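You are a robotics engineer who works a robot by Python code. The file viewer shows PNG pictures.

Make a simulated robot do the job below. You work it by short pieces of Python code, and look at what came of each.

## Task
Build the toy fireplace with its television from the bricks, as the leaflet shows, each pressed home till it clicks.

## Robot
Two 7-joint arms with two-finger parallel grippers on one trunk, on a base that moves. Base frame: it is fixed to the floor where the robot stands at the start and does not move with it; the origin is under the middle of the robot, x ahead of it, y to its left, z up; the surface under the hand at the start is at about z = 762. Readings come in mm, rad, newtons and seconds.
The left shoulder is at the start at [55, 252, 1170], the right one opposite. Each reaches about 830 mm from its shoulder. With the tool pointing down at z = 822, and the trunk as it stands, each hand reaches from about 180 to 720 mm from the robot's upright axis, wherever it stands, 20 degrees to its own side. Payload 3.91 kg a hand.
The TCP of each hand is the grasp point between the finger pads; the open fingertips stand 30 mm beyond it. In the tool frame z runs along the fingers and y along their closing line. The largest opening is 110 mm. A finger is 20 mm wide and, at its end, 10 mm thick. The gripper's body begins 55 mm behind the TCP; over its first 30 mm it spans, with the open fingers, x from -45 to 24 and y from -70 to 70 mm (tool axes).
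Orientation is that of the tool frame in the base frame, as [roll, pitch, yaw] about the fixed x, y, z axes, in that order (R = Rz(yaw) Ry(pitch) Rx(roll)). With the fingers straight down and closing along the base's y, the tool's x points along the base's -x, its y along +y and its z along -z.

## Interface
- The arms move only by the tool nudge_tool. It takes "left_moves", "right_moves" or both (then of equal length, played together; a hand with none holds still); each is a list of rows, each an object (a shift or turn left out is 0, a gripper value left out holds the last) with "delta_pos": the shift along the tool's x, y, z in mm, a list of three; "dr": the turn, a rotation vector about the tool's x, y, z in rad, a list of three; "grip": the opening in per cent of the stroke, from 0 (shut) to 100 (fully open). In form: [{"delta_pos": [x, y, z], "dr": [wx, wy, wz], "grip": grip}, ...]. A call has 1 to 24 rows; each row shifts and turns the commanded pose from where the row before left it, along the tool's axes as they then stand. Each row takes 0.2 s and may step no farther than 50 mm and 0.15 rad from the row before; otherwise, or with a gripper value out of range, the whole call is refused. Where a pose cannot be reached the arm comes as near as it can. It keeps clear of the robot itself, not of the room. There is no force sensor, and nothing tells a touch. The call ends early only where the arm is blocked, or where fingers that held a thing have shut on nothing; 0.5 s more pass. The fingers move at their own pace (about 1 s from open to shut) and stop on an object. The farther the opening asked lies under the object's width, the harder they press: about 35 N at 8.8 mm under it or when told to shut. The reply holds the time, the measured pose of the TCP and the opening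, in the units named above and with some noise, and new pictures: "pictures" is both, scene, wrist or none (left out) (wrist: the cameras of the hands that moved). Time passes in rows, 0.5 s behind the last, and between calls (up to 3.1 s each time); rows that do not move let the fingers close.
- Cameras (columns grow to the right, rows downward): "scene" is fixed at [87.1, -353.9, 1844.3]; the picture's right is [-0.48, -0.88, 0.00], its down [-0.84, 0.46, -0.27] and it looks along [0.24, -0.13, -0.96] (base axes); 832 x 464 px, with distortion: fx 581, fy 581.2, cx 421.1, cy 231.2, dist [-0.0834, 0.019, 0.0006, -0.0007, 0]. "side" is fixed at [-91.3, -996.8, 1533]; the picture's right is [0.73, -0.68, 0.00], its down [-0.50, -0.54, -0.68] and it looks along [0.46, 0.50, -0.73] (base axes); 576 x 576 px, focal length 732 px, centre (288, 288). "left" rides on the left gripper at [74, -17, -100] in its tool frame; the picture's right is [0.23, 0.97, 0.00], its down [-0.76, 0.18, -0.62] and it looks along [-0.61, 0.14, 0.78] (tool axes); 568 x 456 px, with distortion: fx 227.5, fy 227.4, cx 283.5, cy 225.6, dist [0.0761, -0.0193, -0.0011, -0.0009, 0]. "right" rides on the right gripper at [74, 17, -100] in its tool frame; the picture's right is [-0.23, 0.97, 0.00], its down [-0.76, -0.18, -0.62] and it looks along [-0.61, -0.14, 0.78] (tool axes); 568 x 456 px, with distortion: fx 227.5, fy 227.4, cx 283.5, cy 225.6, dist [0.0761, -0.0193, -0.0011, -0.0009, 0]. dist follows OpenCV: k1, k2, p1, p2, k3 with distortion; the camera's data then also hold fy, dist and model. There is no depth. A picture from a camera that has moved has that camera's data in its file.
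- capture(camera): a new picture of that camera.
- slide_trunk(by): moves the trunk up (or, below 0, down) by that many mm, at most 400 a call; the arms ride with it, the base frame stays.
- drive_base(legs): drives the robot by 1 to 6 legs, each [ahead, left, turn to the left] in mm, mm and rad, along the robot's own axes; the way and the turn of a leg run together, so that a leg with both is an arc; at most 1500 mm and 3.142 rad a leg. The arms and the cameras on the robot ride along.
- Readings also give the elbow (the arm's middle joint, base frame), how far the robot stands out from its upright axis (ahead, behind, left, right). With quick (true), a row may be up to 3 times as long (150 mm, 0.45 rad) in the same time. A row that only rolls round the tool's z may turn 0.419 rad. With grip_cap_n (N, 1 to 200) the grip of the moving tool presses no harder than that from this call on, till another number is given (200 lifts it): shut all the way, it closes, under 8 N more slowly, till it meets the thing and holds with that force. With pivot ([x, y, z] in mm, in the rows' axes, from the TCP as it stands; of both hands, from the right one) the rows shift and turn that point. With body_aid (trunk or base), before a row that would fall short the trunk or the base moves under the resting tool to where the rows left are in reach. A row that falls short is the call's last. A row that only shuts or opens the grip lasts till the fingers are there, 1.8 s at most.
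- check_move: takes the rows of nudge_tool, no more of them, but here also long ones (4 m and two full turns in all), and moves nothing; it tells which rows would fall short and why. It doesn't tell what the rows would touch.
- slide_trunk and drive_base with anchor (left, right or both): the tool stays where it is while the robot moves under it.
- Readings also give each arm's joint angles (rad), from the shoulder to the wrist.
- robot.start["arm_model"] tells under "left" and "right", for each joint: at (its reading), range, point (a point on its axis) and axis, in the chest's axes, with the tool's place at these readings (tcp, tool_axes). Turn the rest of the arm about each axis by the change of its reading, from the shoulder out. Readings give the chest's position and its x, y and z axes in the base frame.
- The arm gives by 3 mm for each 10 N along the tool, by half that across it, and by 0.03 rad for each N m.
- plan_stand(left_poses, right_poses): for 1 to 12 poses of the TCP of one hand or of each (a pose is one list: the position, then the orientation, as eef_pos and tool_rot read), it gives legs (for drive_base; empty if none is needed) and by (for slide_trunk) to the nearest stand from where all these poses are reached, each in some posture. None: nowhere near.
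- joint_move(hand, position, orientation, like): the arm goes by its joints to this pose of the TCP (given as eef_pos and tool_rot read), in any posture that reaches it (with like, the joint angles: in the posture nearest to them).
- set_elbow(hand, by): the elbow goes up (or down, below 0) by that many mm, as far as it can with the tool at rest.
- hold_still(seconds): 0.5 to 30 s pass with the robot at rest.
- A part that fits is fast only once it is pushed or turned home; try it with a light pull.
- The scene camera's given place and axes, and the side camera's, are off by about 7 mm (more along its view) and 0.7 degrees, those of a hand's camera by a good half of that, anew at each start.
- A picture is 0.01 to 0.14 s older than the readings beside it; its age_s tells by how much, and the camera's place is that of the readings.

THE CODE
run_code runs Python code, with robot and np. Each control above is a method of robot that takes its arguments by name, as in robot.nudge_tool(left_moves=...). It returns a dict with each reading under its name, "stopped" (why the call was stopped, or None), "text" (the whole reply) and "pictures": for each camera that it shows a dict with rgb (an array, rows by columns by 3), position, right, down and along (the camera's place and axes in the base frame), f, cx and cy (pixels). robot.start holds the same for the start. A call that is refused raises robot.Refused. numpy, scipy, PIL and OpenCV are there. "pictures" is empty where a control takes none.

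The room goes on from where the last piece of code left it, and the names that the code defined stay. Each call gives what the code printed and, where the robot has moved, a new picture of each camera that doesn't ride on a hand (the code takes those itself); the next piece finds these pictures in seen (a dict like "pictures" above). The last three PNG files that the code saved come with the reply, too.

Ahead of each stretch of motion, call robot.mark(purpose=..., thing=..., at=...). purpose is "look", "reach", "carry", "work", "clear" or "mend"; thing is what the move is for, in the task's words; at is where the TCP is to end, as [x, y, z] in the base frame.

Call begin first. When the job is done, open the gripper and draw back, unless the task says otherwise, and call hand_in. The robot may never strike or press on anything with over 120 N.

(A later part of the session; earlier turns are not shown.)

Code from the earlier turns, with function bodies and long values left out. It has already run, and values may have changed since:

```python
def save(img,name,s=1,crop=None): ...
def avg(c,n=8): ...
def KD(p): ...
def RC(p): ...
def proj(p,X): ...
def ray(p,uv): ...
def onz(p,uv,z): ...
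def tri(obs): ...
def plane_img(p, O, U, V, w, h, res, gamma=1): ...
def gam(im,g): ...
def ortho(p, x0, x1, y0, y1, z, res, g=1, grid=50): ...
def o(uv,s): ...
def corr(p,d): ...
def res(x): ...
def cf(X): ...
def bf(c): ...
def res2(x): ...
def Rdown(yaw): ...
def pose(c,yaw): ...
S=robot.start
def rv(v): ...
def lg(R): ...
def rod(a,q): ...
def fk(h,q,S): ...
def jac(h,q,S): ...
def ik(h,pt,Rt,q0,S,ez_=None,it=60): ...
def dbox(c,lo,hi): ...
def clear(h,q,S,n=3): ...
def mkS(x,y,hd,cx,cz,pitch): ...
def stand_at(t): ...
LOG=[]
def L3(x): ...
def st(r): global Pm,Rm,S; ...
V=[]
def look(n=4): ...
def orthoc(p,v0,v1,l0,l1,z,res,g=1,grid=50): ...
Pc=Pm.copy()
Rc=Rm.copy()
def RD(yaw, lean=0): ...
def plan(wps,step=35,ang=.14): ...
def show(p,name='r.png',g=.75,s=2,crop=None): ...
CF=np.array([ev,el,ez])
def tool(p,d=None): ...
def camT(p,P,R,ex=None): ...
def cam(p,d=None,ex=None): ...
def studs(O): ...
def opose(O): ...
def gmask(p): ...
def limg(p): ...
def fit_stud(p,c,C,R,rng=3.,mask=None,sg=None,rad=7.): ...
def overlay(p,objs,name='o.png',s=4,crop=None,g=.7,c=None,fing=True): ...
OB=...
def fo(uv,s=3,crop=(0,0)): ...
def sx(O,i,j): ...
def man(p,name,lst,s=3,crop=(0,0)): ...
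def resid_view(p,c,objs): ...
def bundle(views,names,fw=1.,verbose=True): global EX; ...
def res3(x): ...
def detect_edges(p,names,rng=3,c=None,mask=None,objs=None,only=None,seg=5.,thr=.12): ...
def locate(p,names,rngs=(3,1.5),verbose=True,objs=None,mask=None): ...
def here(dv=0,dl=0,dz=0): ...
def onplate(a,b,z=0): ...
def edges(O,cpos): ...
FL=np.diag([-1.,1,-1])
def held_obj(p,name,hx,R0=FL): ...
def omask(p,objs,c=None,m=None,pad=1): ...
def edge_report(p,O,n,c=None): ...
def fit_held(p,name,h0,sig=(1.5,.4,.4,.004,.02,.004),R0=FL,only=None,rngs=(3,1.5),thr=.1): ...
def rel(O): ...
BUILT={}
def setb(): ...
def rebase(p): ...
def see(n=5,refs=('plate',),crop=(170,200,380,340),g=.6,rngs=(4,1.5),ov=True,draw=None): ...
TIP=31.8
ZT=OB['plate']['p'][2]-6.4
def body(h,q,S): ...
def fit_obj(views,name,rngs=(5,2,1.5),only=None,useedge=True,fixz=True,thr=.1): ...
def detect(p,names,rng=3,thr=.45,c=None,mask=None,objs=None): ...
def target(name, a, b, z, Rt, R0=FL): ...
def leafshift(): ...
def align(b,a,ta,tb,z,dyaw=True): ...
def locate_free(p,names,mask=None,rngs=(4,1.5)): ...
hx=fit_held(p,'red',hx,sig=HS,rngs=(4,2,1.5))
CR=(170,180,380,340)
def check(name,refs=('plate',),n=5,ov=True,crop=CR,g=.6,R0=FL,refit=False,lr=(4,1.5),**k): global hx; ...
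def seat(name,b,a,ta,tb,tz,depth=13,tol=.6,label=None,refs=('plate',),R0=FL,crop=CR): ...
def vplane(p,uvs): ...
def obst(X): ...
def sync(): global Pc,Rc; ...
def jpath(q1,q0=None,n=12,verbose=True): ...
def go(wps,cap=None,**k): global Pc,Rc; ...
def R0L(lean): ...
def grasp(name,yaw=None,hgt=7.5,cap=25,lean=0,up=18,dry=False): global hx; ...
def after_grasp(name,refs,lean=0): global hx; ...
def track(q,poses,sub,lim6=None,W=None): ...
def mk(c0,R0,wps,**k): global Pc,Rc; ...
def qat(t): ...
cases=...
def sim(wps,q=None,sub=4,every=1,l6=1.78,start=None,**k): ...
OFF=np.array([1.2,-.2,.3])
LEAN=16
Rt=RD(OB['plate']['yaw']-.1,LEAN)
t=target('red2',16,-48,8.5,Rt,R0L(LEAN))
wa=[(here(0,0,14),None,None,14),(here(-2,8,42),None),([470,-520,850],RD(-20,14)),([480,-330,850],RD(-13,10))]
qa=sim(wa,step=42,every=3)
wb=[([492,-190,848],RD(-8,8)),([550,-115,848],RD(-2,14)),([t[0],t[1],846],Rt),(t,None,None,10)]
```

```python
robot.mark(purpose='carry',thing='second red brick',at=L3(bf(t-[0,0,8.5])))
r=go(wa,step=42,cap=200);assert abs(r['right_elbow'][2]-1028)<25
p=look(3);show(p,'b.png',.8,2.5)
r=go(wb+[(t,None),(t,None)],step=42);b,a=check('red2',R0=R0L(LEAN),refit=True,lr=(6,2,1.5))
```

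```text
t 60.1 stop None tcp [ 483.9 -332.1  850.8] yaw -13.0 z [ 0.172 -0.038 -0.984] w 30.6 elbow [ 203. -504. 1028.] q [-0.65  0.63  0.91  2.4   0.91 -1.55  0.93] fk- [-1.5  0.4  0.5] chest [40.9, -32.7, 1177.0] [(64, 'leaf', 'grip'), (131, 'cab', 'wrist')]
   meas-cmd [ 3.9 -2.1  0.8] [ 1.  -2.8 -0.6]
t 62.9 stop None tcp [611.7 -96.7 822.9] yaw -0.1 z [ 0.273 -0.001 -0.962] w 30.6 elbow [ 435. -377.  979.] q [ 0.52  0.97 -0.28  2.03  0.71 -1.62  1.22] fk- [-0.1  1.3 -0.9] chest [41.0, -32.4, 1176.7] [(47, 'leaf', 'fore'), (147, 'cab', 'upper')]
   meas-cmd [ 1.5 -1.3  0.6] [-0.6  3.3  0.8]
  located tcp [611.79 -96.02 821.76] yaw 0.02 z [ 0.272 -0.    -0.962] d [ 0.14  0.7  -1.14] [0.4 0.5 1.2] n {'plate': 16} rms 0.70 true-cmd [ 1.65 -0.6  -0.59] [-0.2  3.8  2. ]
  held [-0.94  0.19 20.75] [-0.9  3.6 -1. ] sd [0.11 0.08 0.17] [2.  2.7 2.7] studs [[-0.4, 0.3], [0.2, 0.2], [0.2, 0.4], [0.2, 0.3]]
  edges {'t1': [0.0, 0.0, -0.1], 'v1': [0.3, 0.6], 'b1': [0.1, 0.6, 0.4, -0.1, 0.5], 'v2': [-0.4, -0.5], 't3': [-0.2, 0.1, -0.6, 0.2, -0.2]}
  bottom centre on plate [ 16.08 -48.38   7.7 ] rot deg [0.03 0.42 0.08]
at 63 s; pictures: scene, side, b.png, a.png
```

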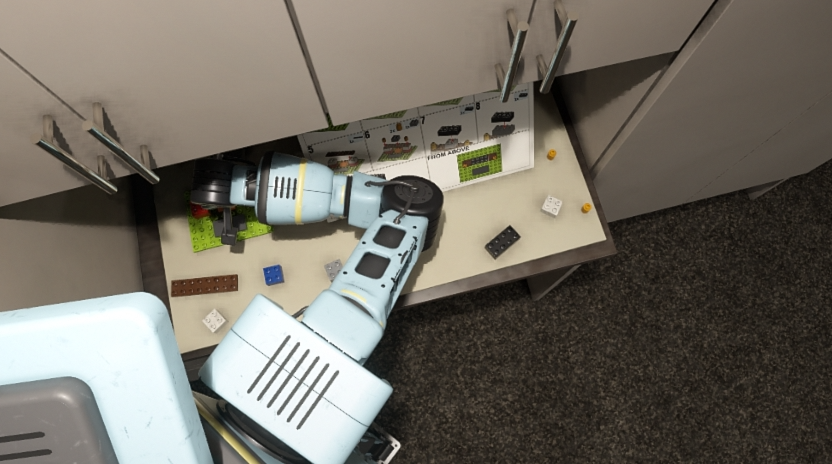

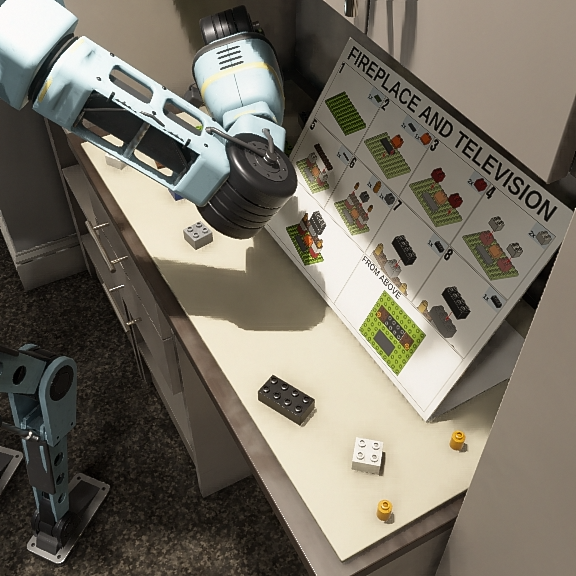

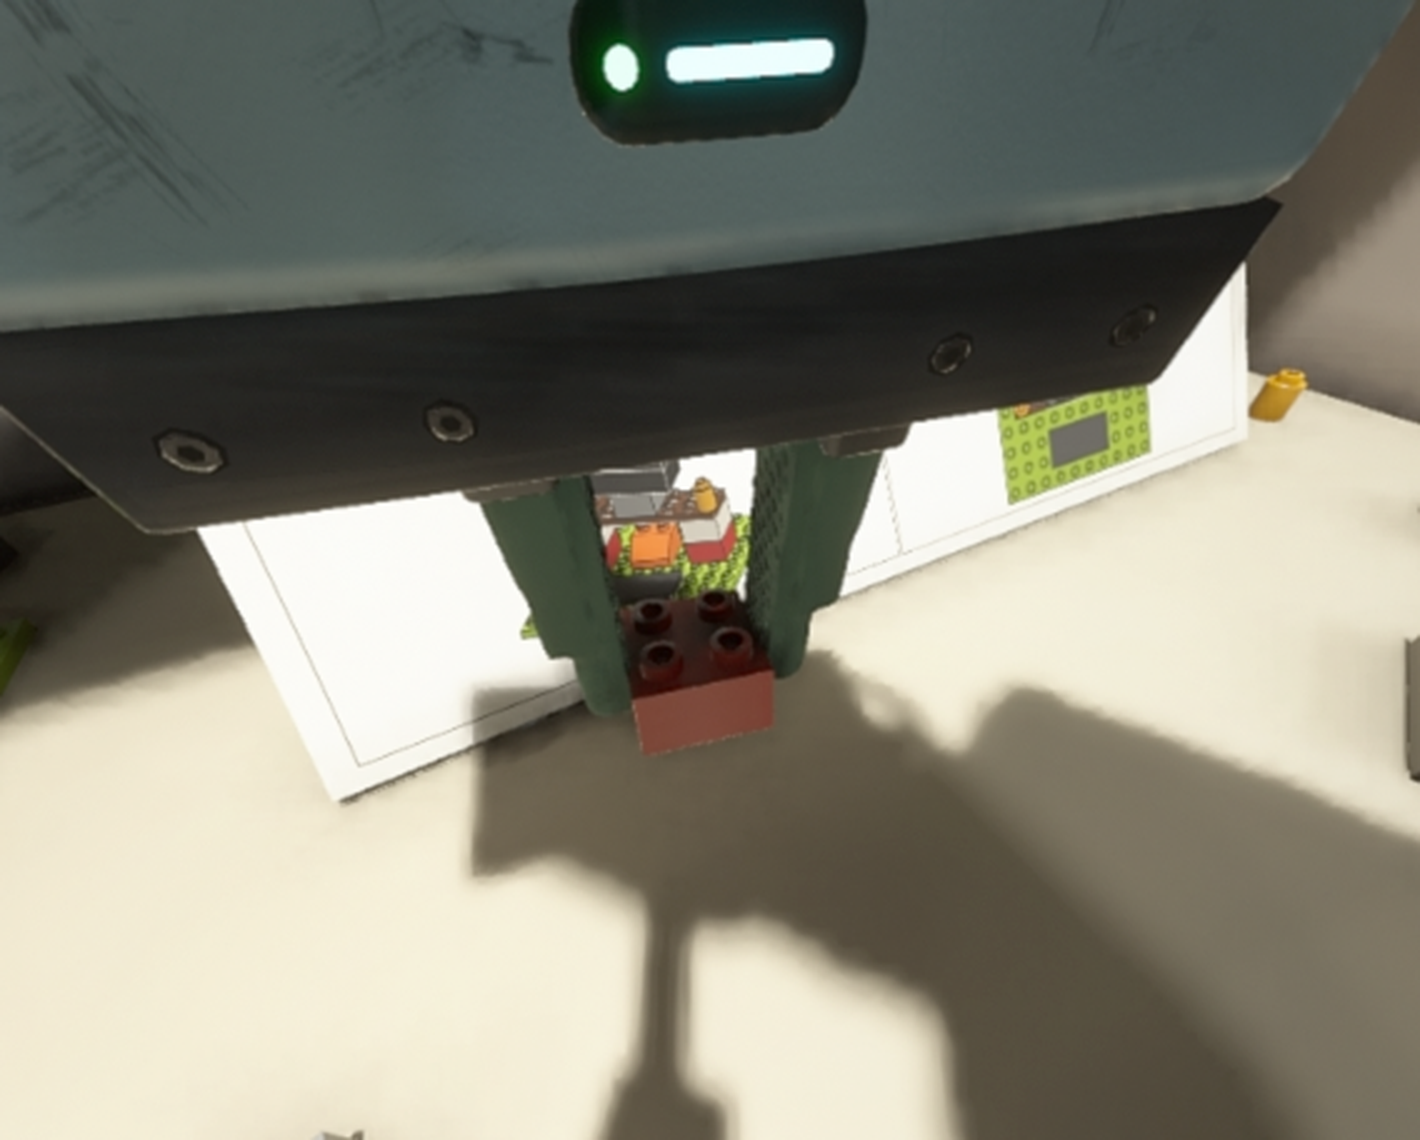

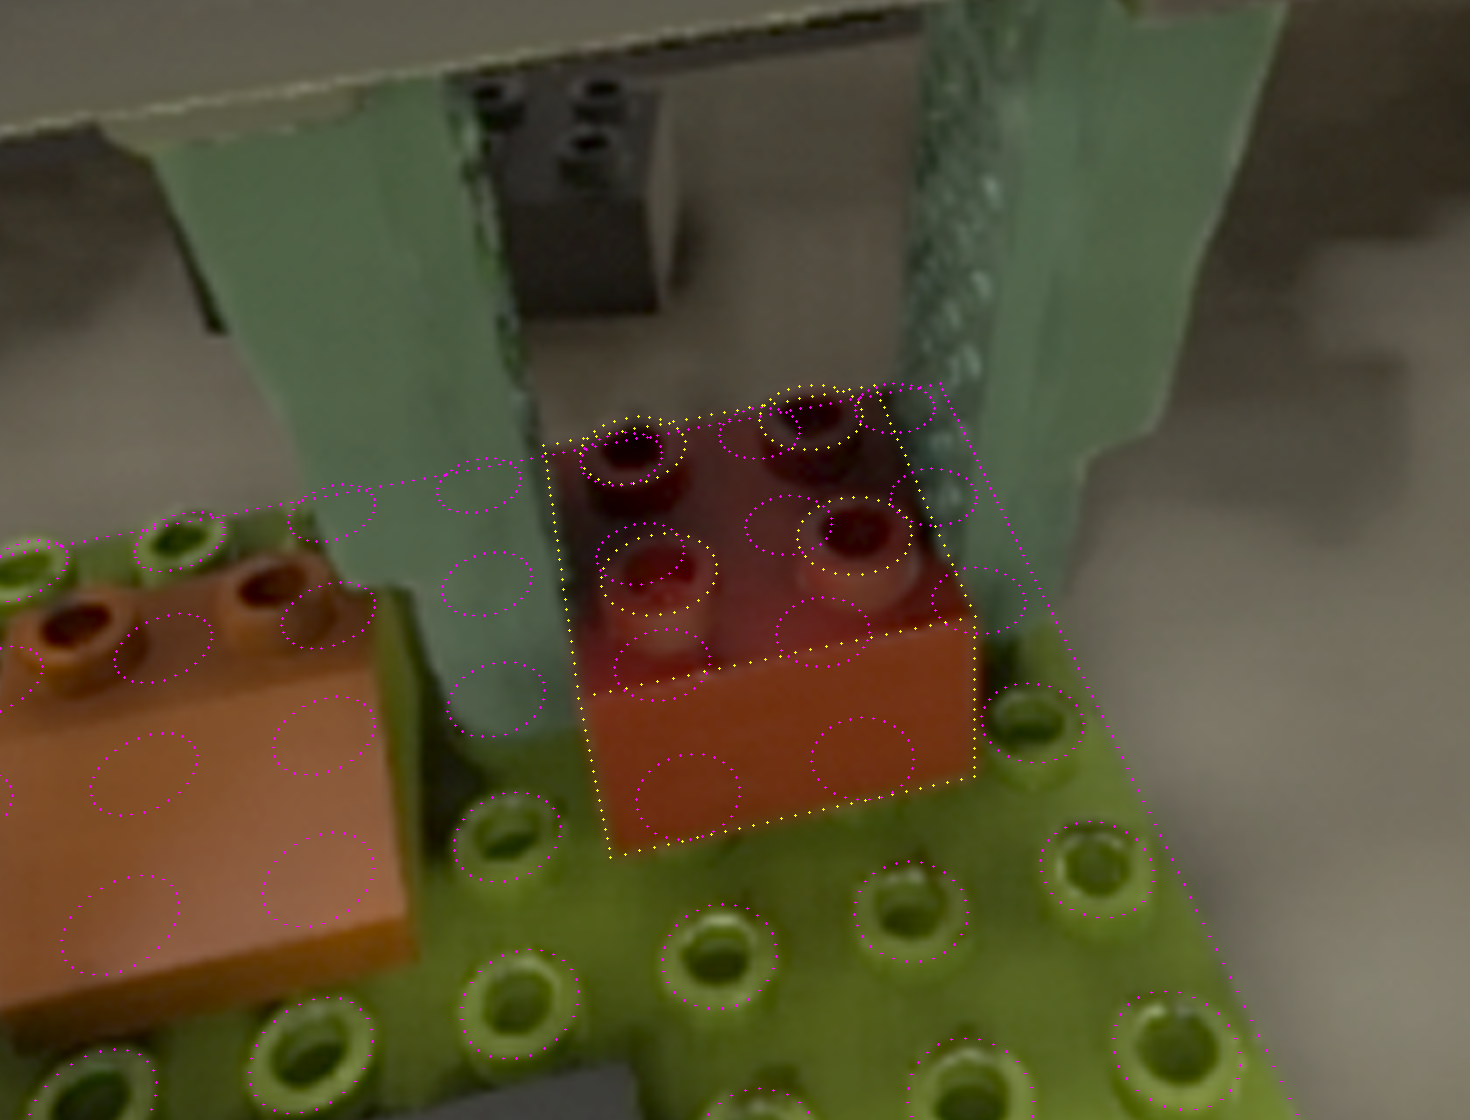

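```python
def align(b,a,ta,tb,z,gain=1.):
    R=opose(OB['plate'])[1];d=R@np.array([gain*(ta-b[0]),gain*(tb-b[1]),z-b[2]])
    return (cf(Pc)+d,rv([0,0,-a[2]*.6])@Rc,None,3)
def seat(name,b,a,ta,tb,tz,depth=14,label=None,refs=('plate',),R0=FL,crop=CR,fwd=0,press=True):
    for i in range(3):
        if max(abs(b[0]-ta),abs(b[1]-tb))>(.6 if i==0 else 1.0):
            go([align(b,a,ta,tb,tz+6.2,.75 if i==0 else 1)]);b,a=check(name,refs,ov=False,R0=R0)
        else: break
    w=align(b,a,ta,tb,tz+5.4,.9);go([w,(w[0]+[0,0,-2.9],None)]);b,a=check(name,refs,ov=False,R0=R0)
    if not(max(abs(b[0]-ta),abs(b[1]-tb))<1.0 and b[2]<tz+4.3) or not press:
        print('HOLD');overlay(V[-1],[held_obj(V[-1],name,hx,R0),OB['plate']],'a.png',int(1500/(crop[2]-crop[0])),crop);return b,a,False
    robot.mark(purpose='work',thing=label or name,at=L3(bf(here(0,0,-2.5))))
    go([(here(fwd,0,-depth),None,None,4)]);b,a=check(name,refs,R0=R0,crop=crop)
    h2=fit_held(V[-1],name,hx,sig=(.5,.3,2,.01,.02,.003),rngs=(2,1.5),R0=R0);rel(held_obj(V[-1],name,h2,R0))
    return b,a,True
b,a,ok=seat('red2',b,a,16,-48,0,label='second red brick',R0=R0L(LEAN),fwd=.6)
```

```text
t 63.6 stop None tcp [611.7 -95.8 817.8] yaw -0.1 z [ 0.273 -0.    -0.962] w 30.6 elbow [ 436. -375.  976.] q [ 0.51  0.97 -0.28  2.03  0.7  -1.61  1.21] fk- [ 0.3 -0.   0.5] chest [41.0, -32.4, 1176.7] [(46, 'leaf', 'fore'), (148, 'cab', 'upper')]
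   meas-cmd [ 1.7 -0.7  0.6] [ 0.6  3.3 -0.1]
  located tcp [612.11 -95.9  818.43] yaw -0.01 z [ 0.272 -0.    -0.962] d [ 0.38 -0.13  0.63] [-0.8  0.9  2.4] n {'plate': 16} rms 0.47 true-cmd [ 2.04 -0.82  1.28] [-0.3  4.2  2.3]
  bottom centre on plate [ 16.38 -48.27   4.36] rot deg [0.02 0.45 0.05]
HOLD
at 64 s; pictures: scene, side, a.png
```

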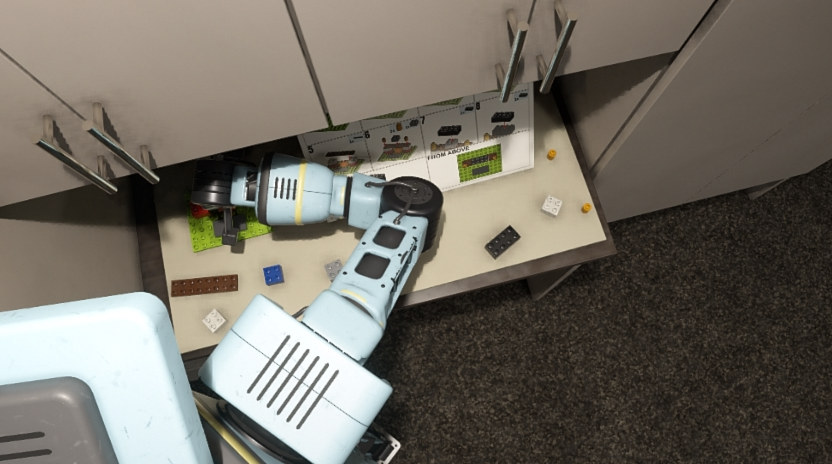

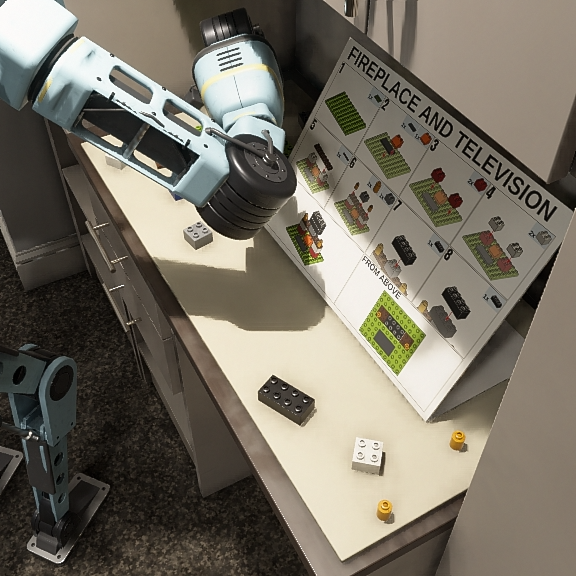

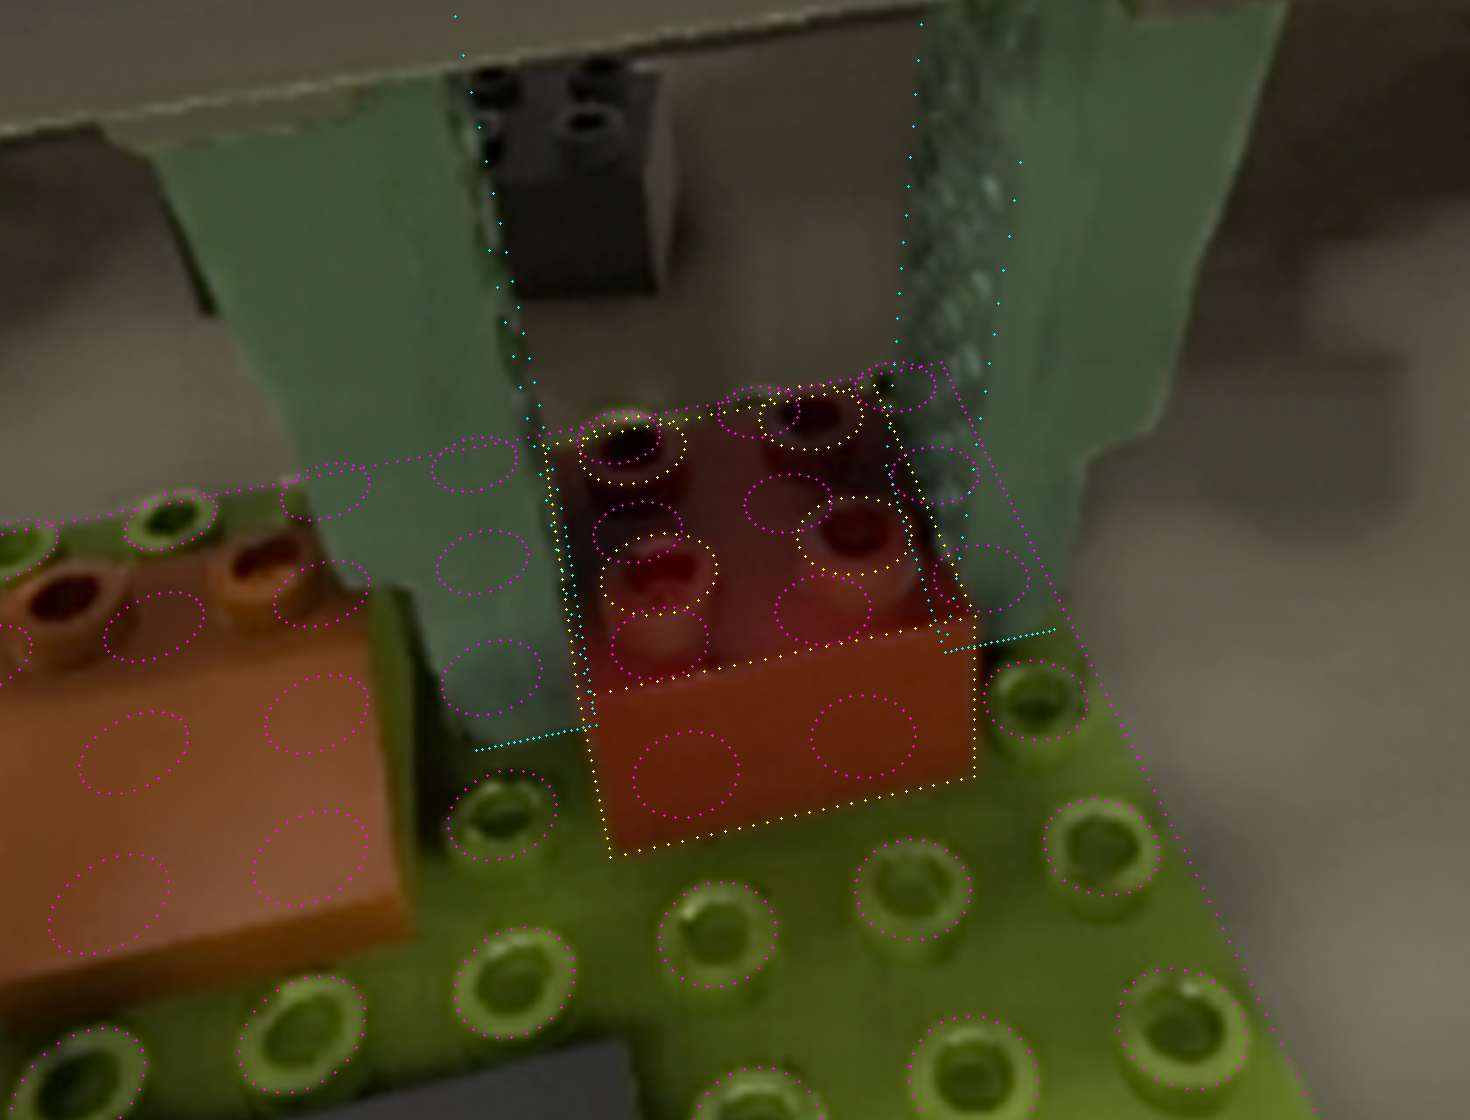

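```python
def press(name,label,depth=14,fwd=0,refs=('plate',),R0=FL,crop=CR):
    robot.mark(purpose='work',thing=label,at=L3(bf(here(0,0,-2.5))))
    go([(here(fwd,0,-depth),None,None,4)]);b,a=check(name,refs,R0=R0,crop=crop)
    h2=fit_held(V[-1],name,hx,sig=(.5,.3,2,.01,.02,.003),rngs=(2,1.5),R0=R0);rel(held_obj(V[-1],name,h2,R0));return b,a
b,a=press('red2','second red brick',14,.4,R0=R0L(LEAN))
```

```text
t 64.5 stop None tcp [610.8 -95.7 814.4] yaw -0.3 z [ 0.283 -0.    -0.959] w 30.6 elbow [ 432. -375.  974.] q [ 0.51  0.96 -0.29  2.02  0.68 -1.6   1.22] fk- [ 0.6 -0.9 -0.8] chest [38.7, -33.3, 1176.5] [(46, 'leaf', 'fore'), (151, 'cab', 'upper')]
   meas-cmd [ 0.3 -0.6 11.2] [ 1.5 -7.8 -2.8]
  located tcp [611.23 -95.55 814.17] yaw -0.36 z [ 0.284 -0.001 -0.959] d [ 0.44  0.14 -0.23] [-0.2 -0.5 -0.9] n {'plate': 16} rms 0.53 true-cmd [ 0.76 -0.47 11.02] [ 1.3 -8.3 -3.7]
  bottom centre on plate [ 15.99 -47.89   0.18] rot deg [ 0.11 -0.27 -0.29]
  held [-0.5   0.18 20.08] [ 1.5 16.1 -1.8] sd [0.23 0.09 0.41] [7.5 6.5 2.8] studs [[-0.0, 0.2], [-0.1, -0.2], [0.1, 0.1], [0.1, -0.1]]
  edges {'t1': [0.0, -0.1, -0.2], 'v1': [0.2, -0.5], 'b1': [0.2, 1.0, -0.4, 0.1, 0.9], 'v2': [-0.2, 0.6], 't3': [-0.1, 0.2, -0.2, 0.8, -0.0]}
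  bottom centre on plate [ 15.13 -47.95   0.7 ] rot deg [-0.03  0.45 -0.28]
at 65 s; pictures: scene, side, a.png
```

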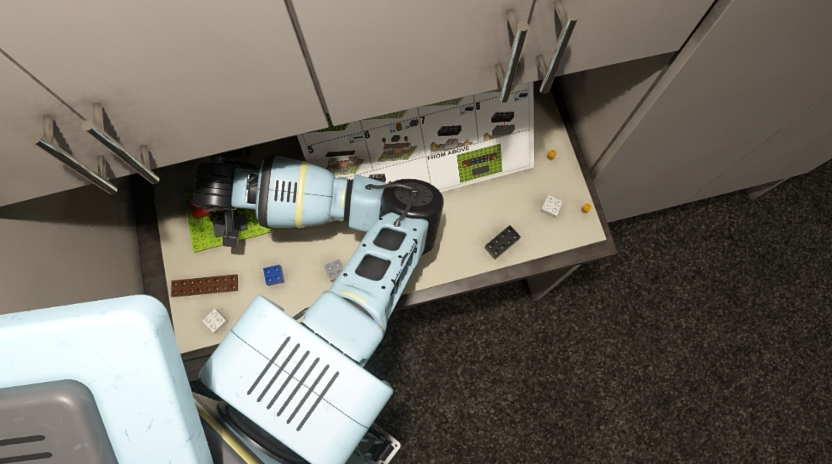

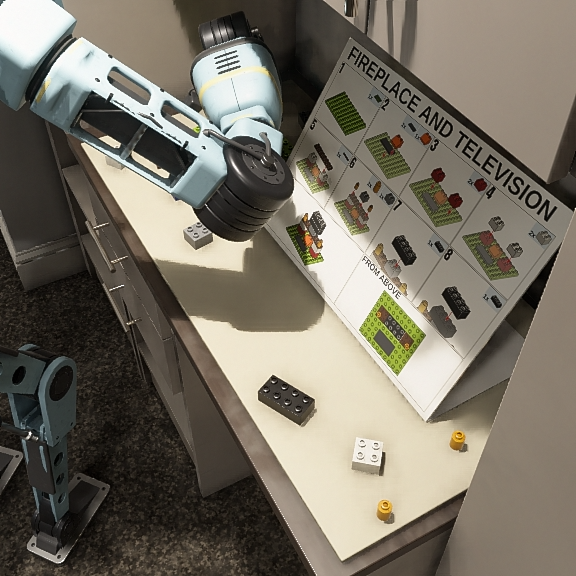

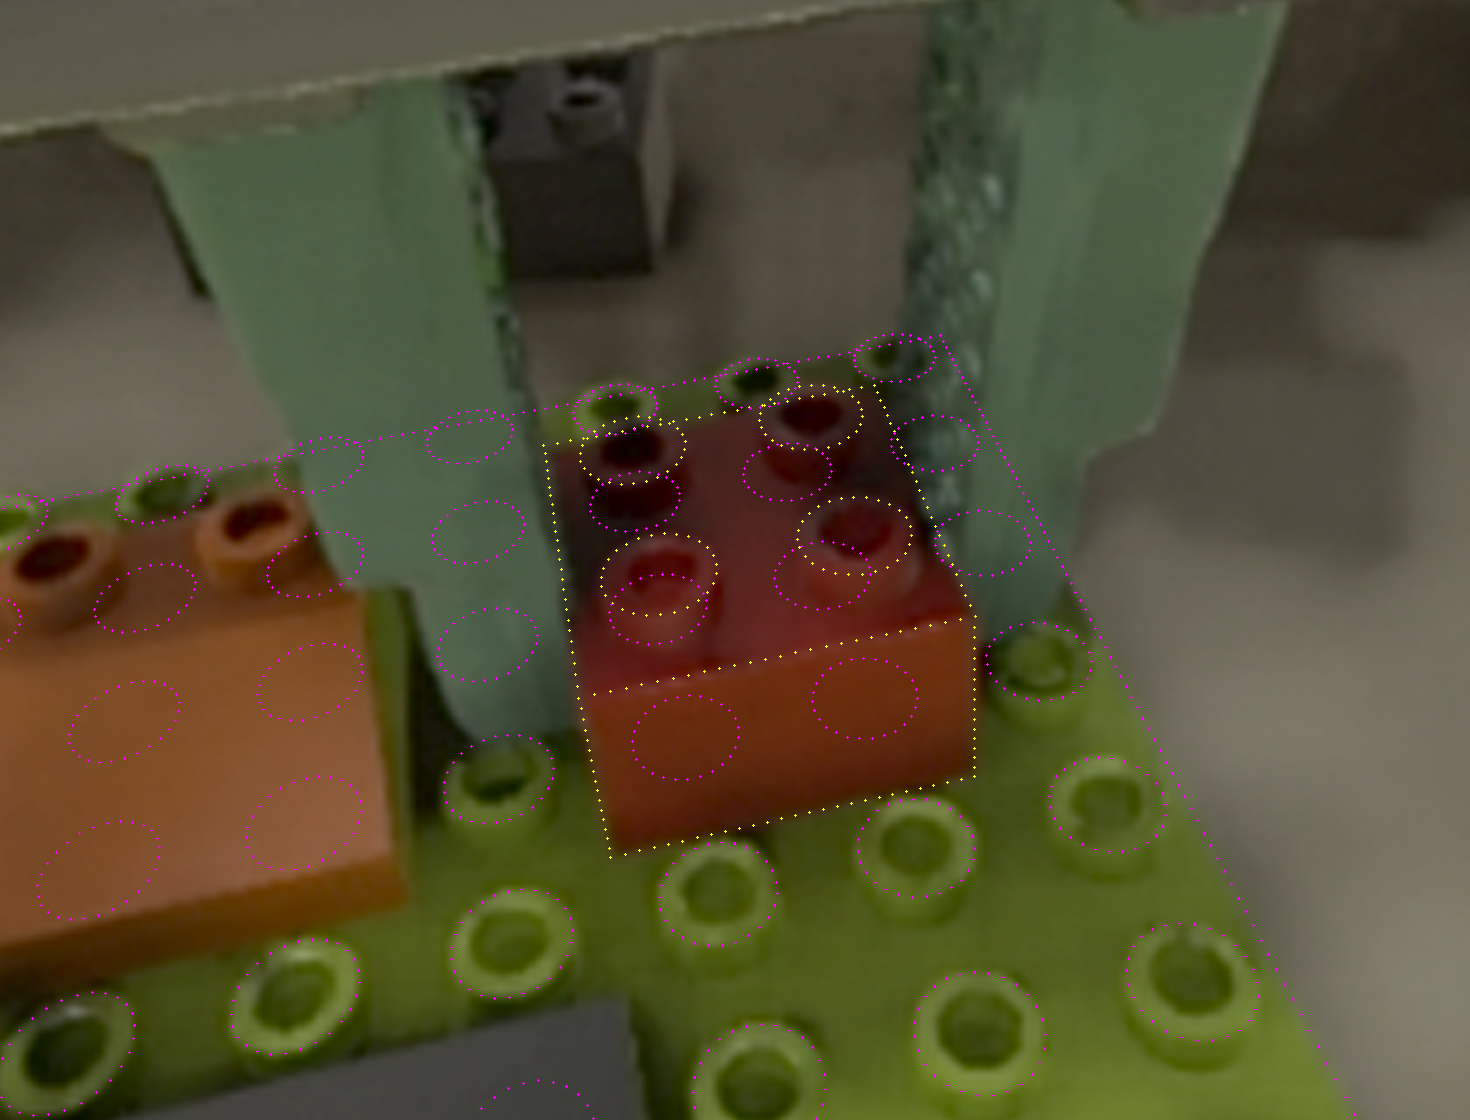

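```python
def release(name,label,pos,width=37,offz=-.3):
    BUILT[name]=pos;setb();zr=tool(V[-1])[0][2]-offz-.3;h_=[*cf(Pc)[:2],zr]
    robot.mark(purpose='clear',thing=label,at=L3(bf([*h_[:2],zr+30])))
    go([(h_,None,None,6),(h_,None,width)]);return see(4,draw=[name],crop=CR)
p=release('red2','second red brick',(16,-48,19.2))
wa=[(here(0,0,30),None,None,16),([550,-115,846],RD(-2,14),46),([525,-147,846],RD(-5,11))]
wb=[([492,-190,846],RD(-8,8)),([475,-330,846],RD(-18,6)),([445,-635,846],RD(-41.2,0)),([440,-657,838],None)]
qa=sim(wa,step=42);q=sim(wb,q=qa,start=wa[-1],step=42,every=2)
q_,e=ik('right',Pc,Rc,S['right_joint angles'],S,ez_=S['right_elbow'][2]+15);q=sim(wa+wb,q=q_,step=42,every=0)
```

```text
t 65.4 stop None tcp [611.1 -94.1 812.7] yaw -0.3 z [ 0.278 -0.001 -0.961] w 37.2 elbow [ 432. -375.  974.] q [ 0.5   0.96 -0.28  2.02  0.69 -1.6   1.22] fk- [ 1.3 -1.8  1.1] chest [42.6, -33.5, 1176.8] [(44, 'leaf', 'fore'), (148, 'cab', 'upper')]
   meas-cmd [ 0.7  1.  -1.5] [ 0.6 -2.7 -2.1]
  located tcp [610.5  -95.4  813.07] yaw -0.31 z [ 0.278  0.001 -0.961] d [-0.62 -1.33  0.37] [ 2.3  0.4 -0.9] n {'plate': 16} rms 0.68 true-cmd [ 0.03 -0.32 -1.09] [ 2.9 -2.3 -2.9]
[610. -95. 829.] el [ 439. -378.  980.] [ 0.52  0.97 -0.27  2.05  0.72 -1.64  1.23] 0.0 [(49, 'leaf', 'fore'), (145, 'cab', 'upper')]
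[610. -95. 844.] el [ 443. -378.  984.] [ 0.54  0.99 -0.25  2.08  0.74 -1.67  1.23] 0.0 [(54, 'leaf', 'fore'), (141, 'cab', 'wrist')]
[ 580. -105.  845.] el [ 433. -394.  989.] [ 0.44  1.01 -0.21  2.18  0.76 -1.69  1.31] 0.0 [(55, 'leaf', 'grip'), (139, 'cab', 'wrist')]
[ 550. -115.  846.] el [ 423. -409.  994.] [ 0.34  1.04 -0.16  2.28  0.77 -1.7   1.38] 0.0 [(44, 'leaf', 'grip'), (137, 'cab', 'wrist')]
[ 525. -147.  846.] el [ 405. -440. 1015.] [ 0.11  1.1   0.02  2.35  0.84 -1.66  1.45] 0.0 [(43, 'leaf', 'grip'), (135, 'cab', 'wrist')]
rows 5 max elbow 1015 [(43, ('leaf', 'grip')), (49, ('leaf', 'fore')), (135, ('cab', 'wrist')), (145, ('cab', 'upper'))]
[ 508. -168.  846.] el [ 384. -459. 1024.] [-0.08  1.09  0.18  2.4   0.86 -1.63  1.45] 0.0 [(54, 'leaf', 'grip'), (134, 'cab', 'wrist')]
[ 488. -225.  846.] el [ 314. -491. 1023.] [-0.41  0.93  0.53  2.45  0.88 -1.63  1.32] 0.0 [(61, 'leaf', 'grip'), (133, 'cab', 'wrist')]
[ 479. -295.  846.] el [ 239. -507. 1029.] [-0.61  0.74  0.8   2.42  0.93 -1.59  1.13] 0.0 [(57, 'leaf', 'grip'), (133, 'cab', 'wrist')]
[ 471. -368.  846.] el [ 184. -509. 1042.] [-0.72  0.59  0.98  2.33  1.01 -1.54  0.95] 0.0 [(58, 'leaf', 'grip'), (133, 'cab', 'wrist')]
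[ 464. -444.  846.] el [ 152. -508. 1054.] [-0.78  0.51  1.12  2.17  1.11 -1.5   0.78] 0.0 [(59, 'leaf', 'grip'), (133, 'cab', 'wrist')]
[ 456. -521.  846.] el [ 142. -509. 1063.] [-0.81  0.48  1.21  1.96  1.2  -1.48  0.63] 0.0 [(60, 'leaf', 'grip'), (133, 'cab', 'wrist')]
[ 449. -597.  846.] el [ 151. -513. 1069.] [-0.82  0.51  1.28  1.69  1.26 -1.48  0.49] 0.0 [(62, 'leaf', 'grip'), (93, 'rcab', 'grip')]
[ 440. -657.  838.] el [ 168. -518. 1071.] [-0.81  0.56  1.3   1.44  1.29 -1.46  0.34] 0.0 [(55, 'rcab', 'grip'), (64, 'leaf', 'grip')]
rows 15 max elbow 1073 [(54, ('leaf', 'grip')), (55, ('rcab', 'grip')), (133, ('cab', 'wrist')), (148, ('hd2', 'elbow'))]
rows 20 max elbow 1086 [(43, ('leaf', 'grip')), (49, ('leaf', 'fore')), (55, ('rcab', 'grip')), (88, ('cab', 'elbow'))]
at 65 s; pictures: scene, side, a.png
```

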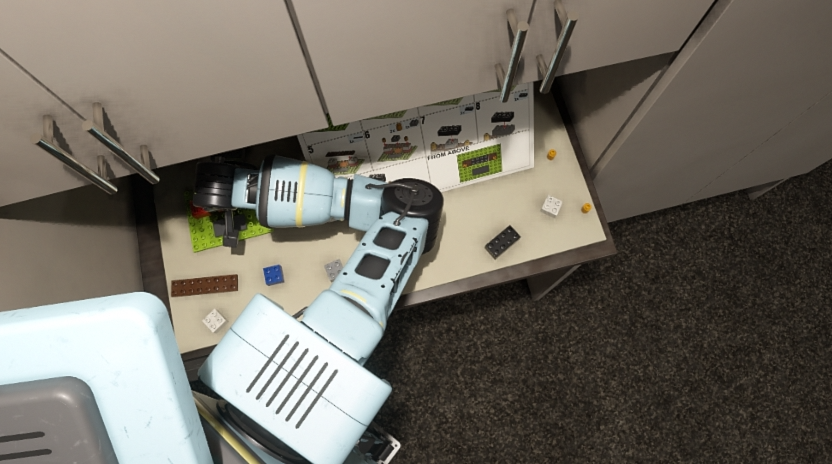

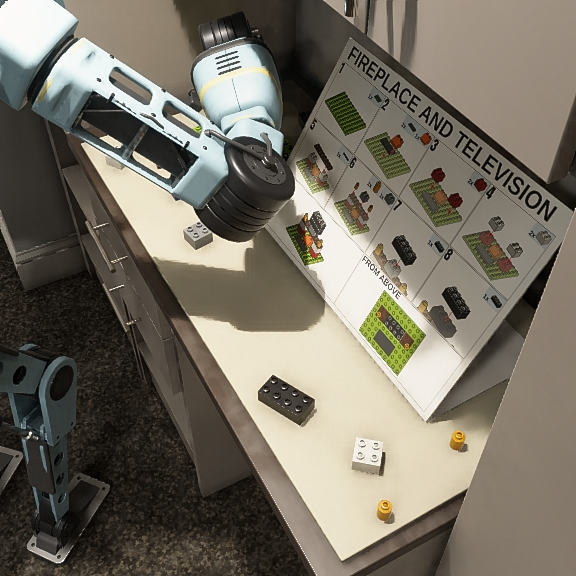

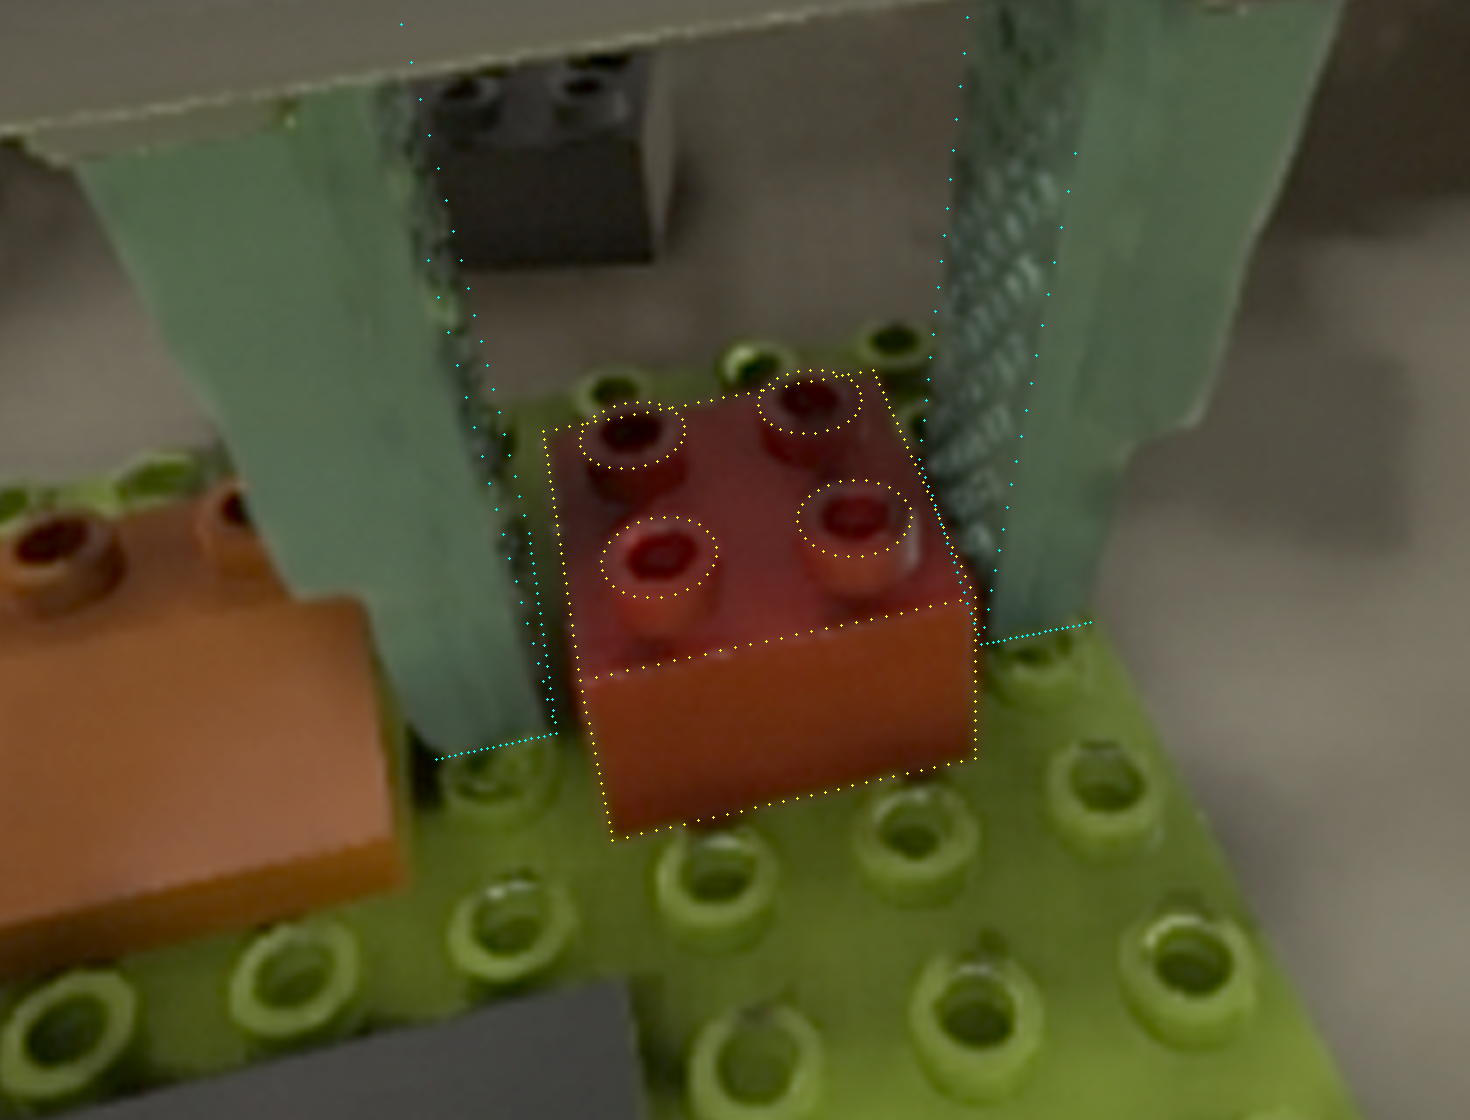

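```python
O=OB['white2']
robot.mark(purpose='reach',thing='white brick',at=L3(bf([*O['p'][:2],808])))
r=go(wa,step=42);assert r['right_elbow'][2]<1050
p=see(4,ov=False);pv_mid=p
r=go(wb,step=42);p=look(5);fit_obj([p],'white2',rngs=(5,2,1.5));fit_obj([p],'y2',rngs=(4,1.5),useedge=False)
overlay(p,[OB[x] for x in ['white2','y1','y2','black']],'a.png',2.5.__ceil__(),(0,130,568,456))
```

```text
t 66.9 stop None tcp [ 522.7 -145.4  846.5] yaw -5.1 z [ 0.193 -0.017 -0.981] w 46.4 elbow [ 405. -439. 1016.] q [ 0.12  1.1   0.    2.35  0.84 -1.65  1.46] fk- [ 1.8 -0.7 -1. ] chest [42.4, -33.7, 1177.2] [(44, 'leaf', 'grip'), (134, 'cab', 'elbow')]
   meas-cmd [-2.3  1.6  0.5] [ 0.3 -3.1 -1.4]
  located tcp [ 522.86 -145.57  845.7 ] yaw -5.19 z [ 0.193 -0.018 -0.981] d [ 0.14 -0.12 -0.8 ] [-1.  -0.2 -1.9] n {'plate': 12} rms 0.45 true-cmd [-2.14  1.43 -0.3 ] [-0.7 -3.3 -3.3]
t 70.3 stop None tcp [ 439.1 -653.8  839.4] yaw -41.0 z [ 0.002  0.001 -1.   ] w 46.4 elbow [ 165. -520. 1074.] q [-0.82  0.56  1.3   1.45  1.29 -1.46  0.34] fk- [ 2.4 -0.9  1.2] chest [42.5, -33.6, 1177.2] [(54, 'rcab', 'grip'), (64, 'leaf', 'grip')]
   meas-cmd [-0.9  3.2  1.4] [ 0.5 -1.8  3.3]
  white2 [ 438.92 -657.2   787.96] -40.91 rms 0.81 32 [3]
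  y2 [ 418.87 -723.15  787.96] 0.0 rms 0.00 4 [0]
at 70 s; pictures: scene, side, a.png
```

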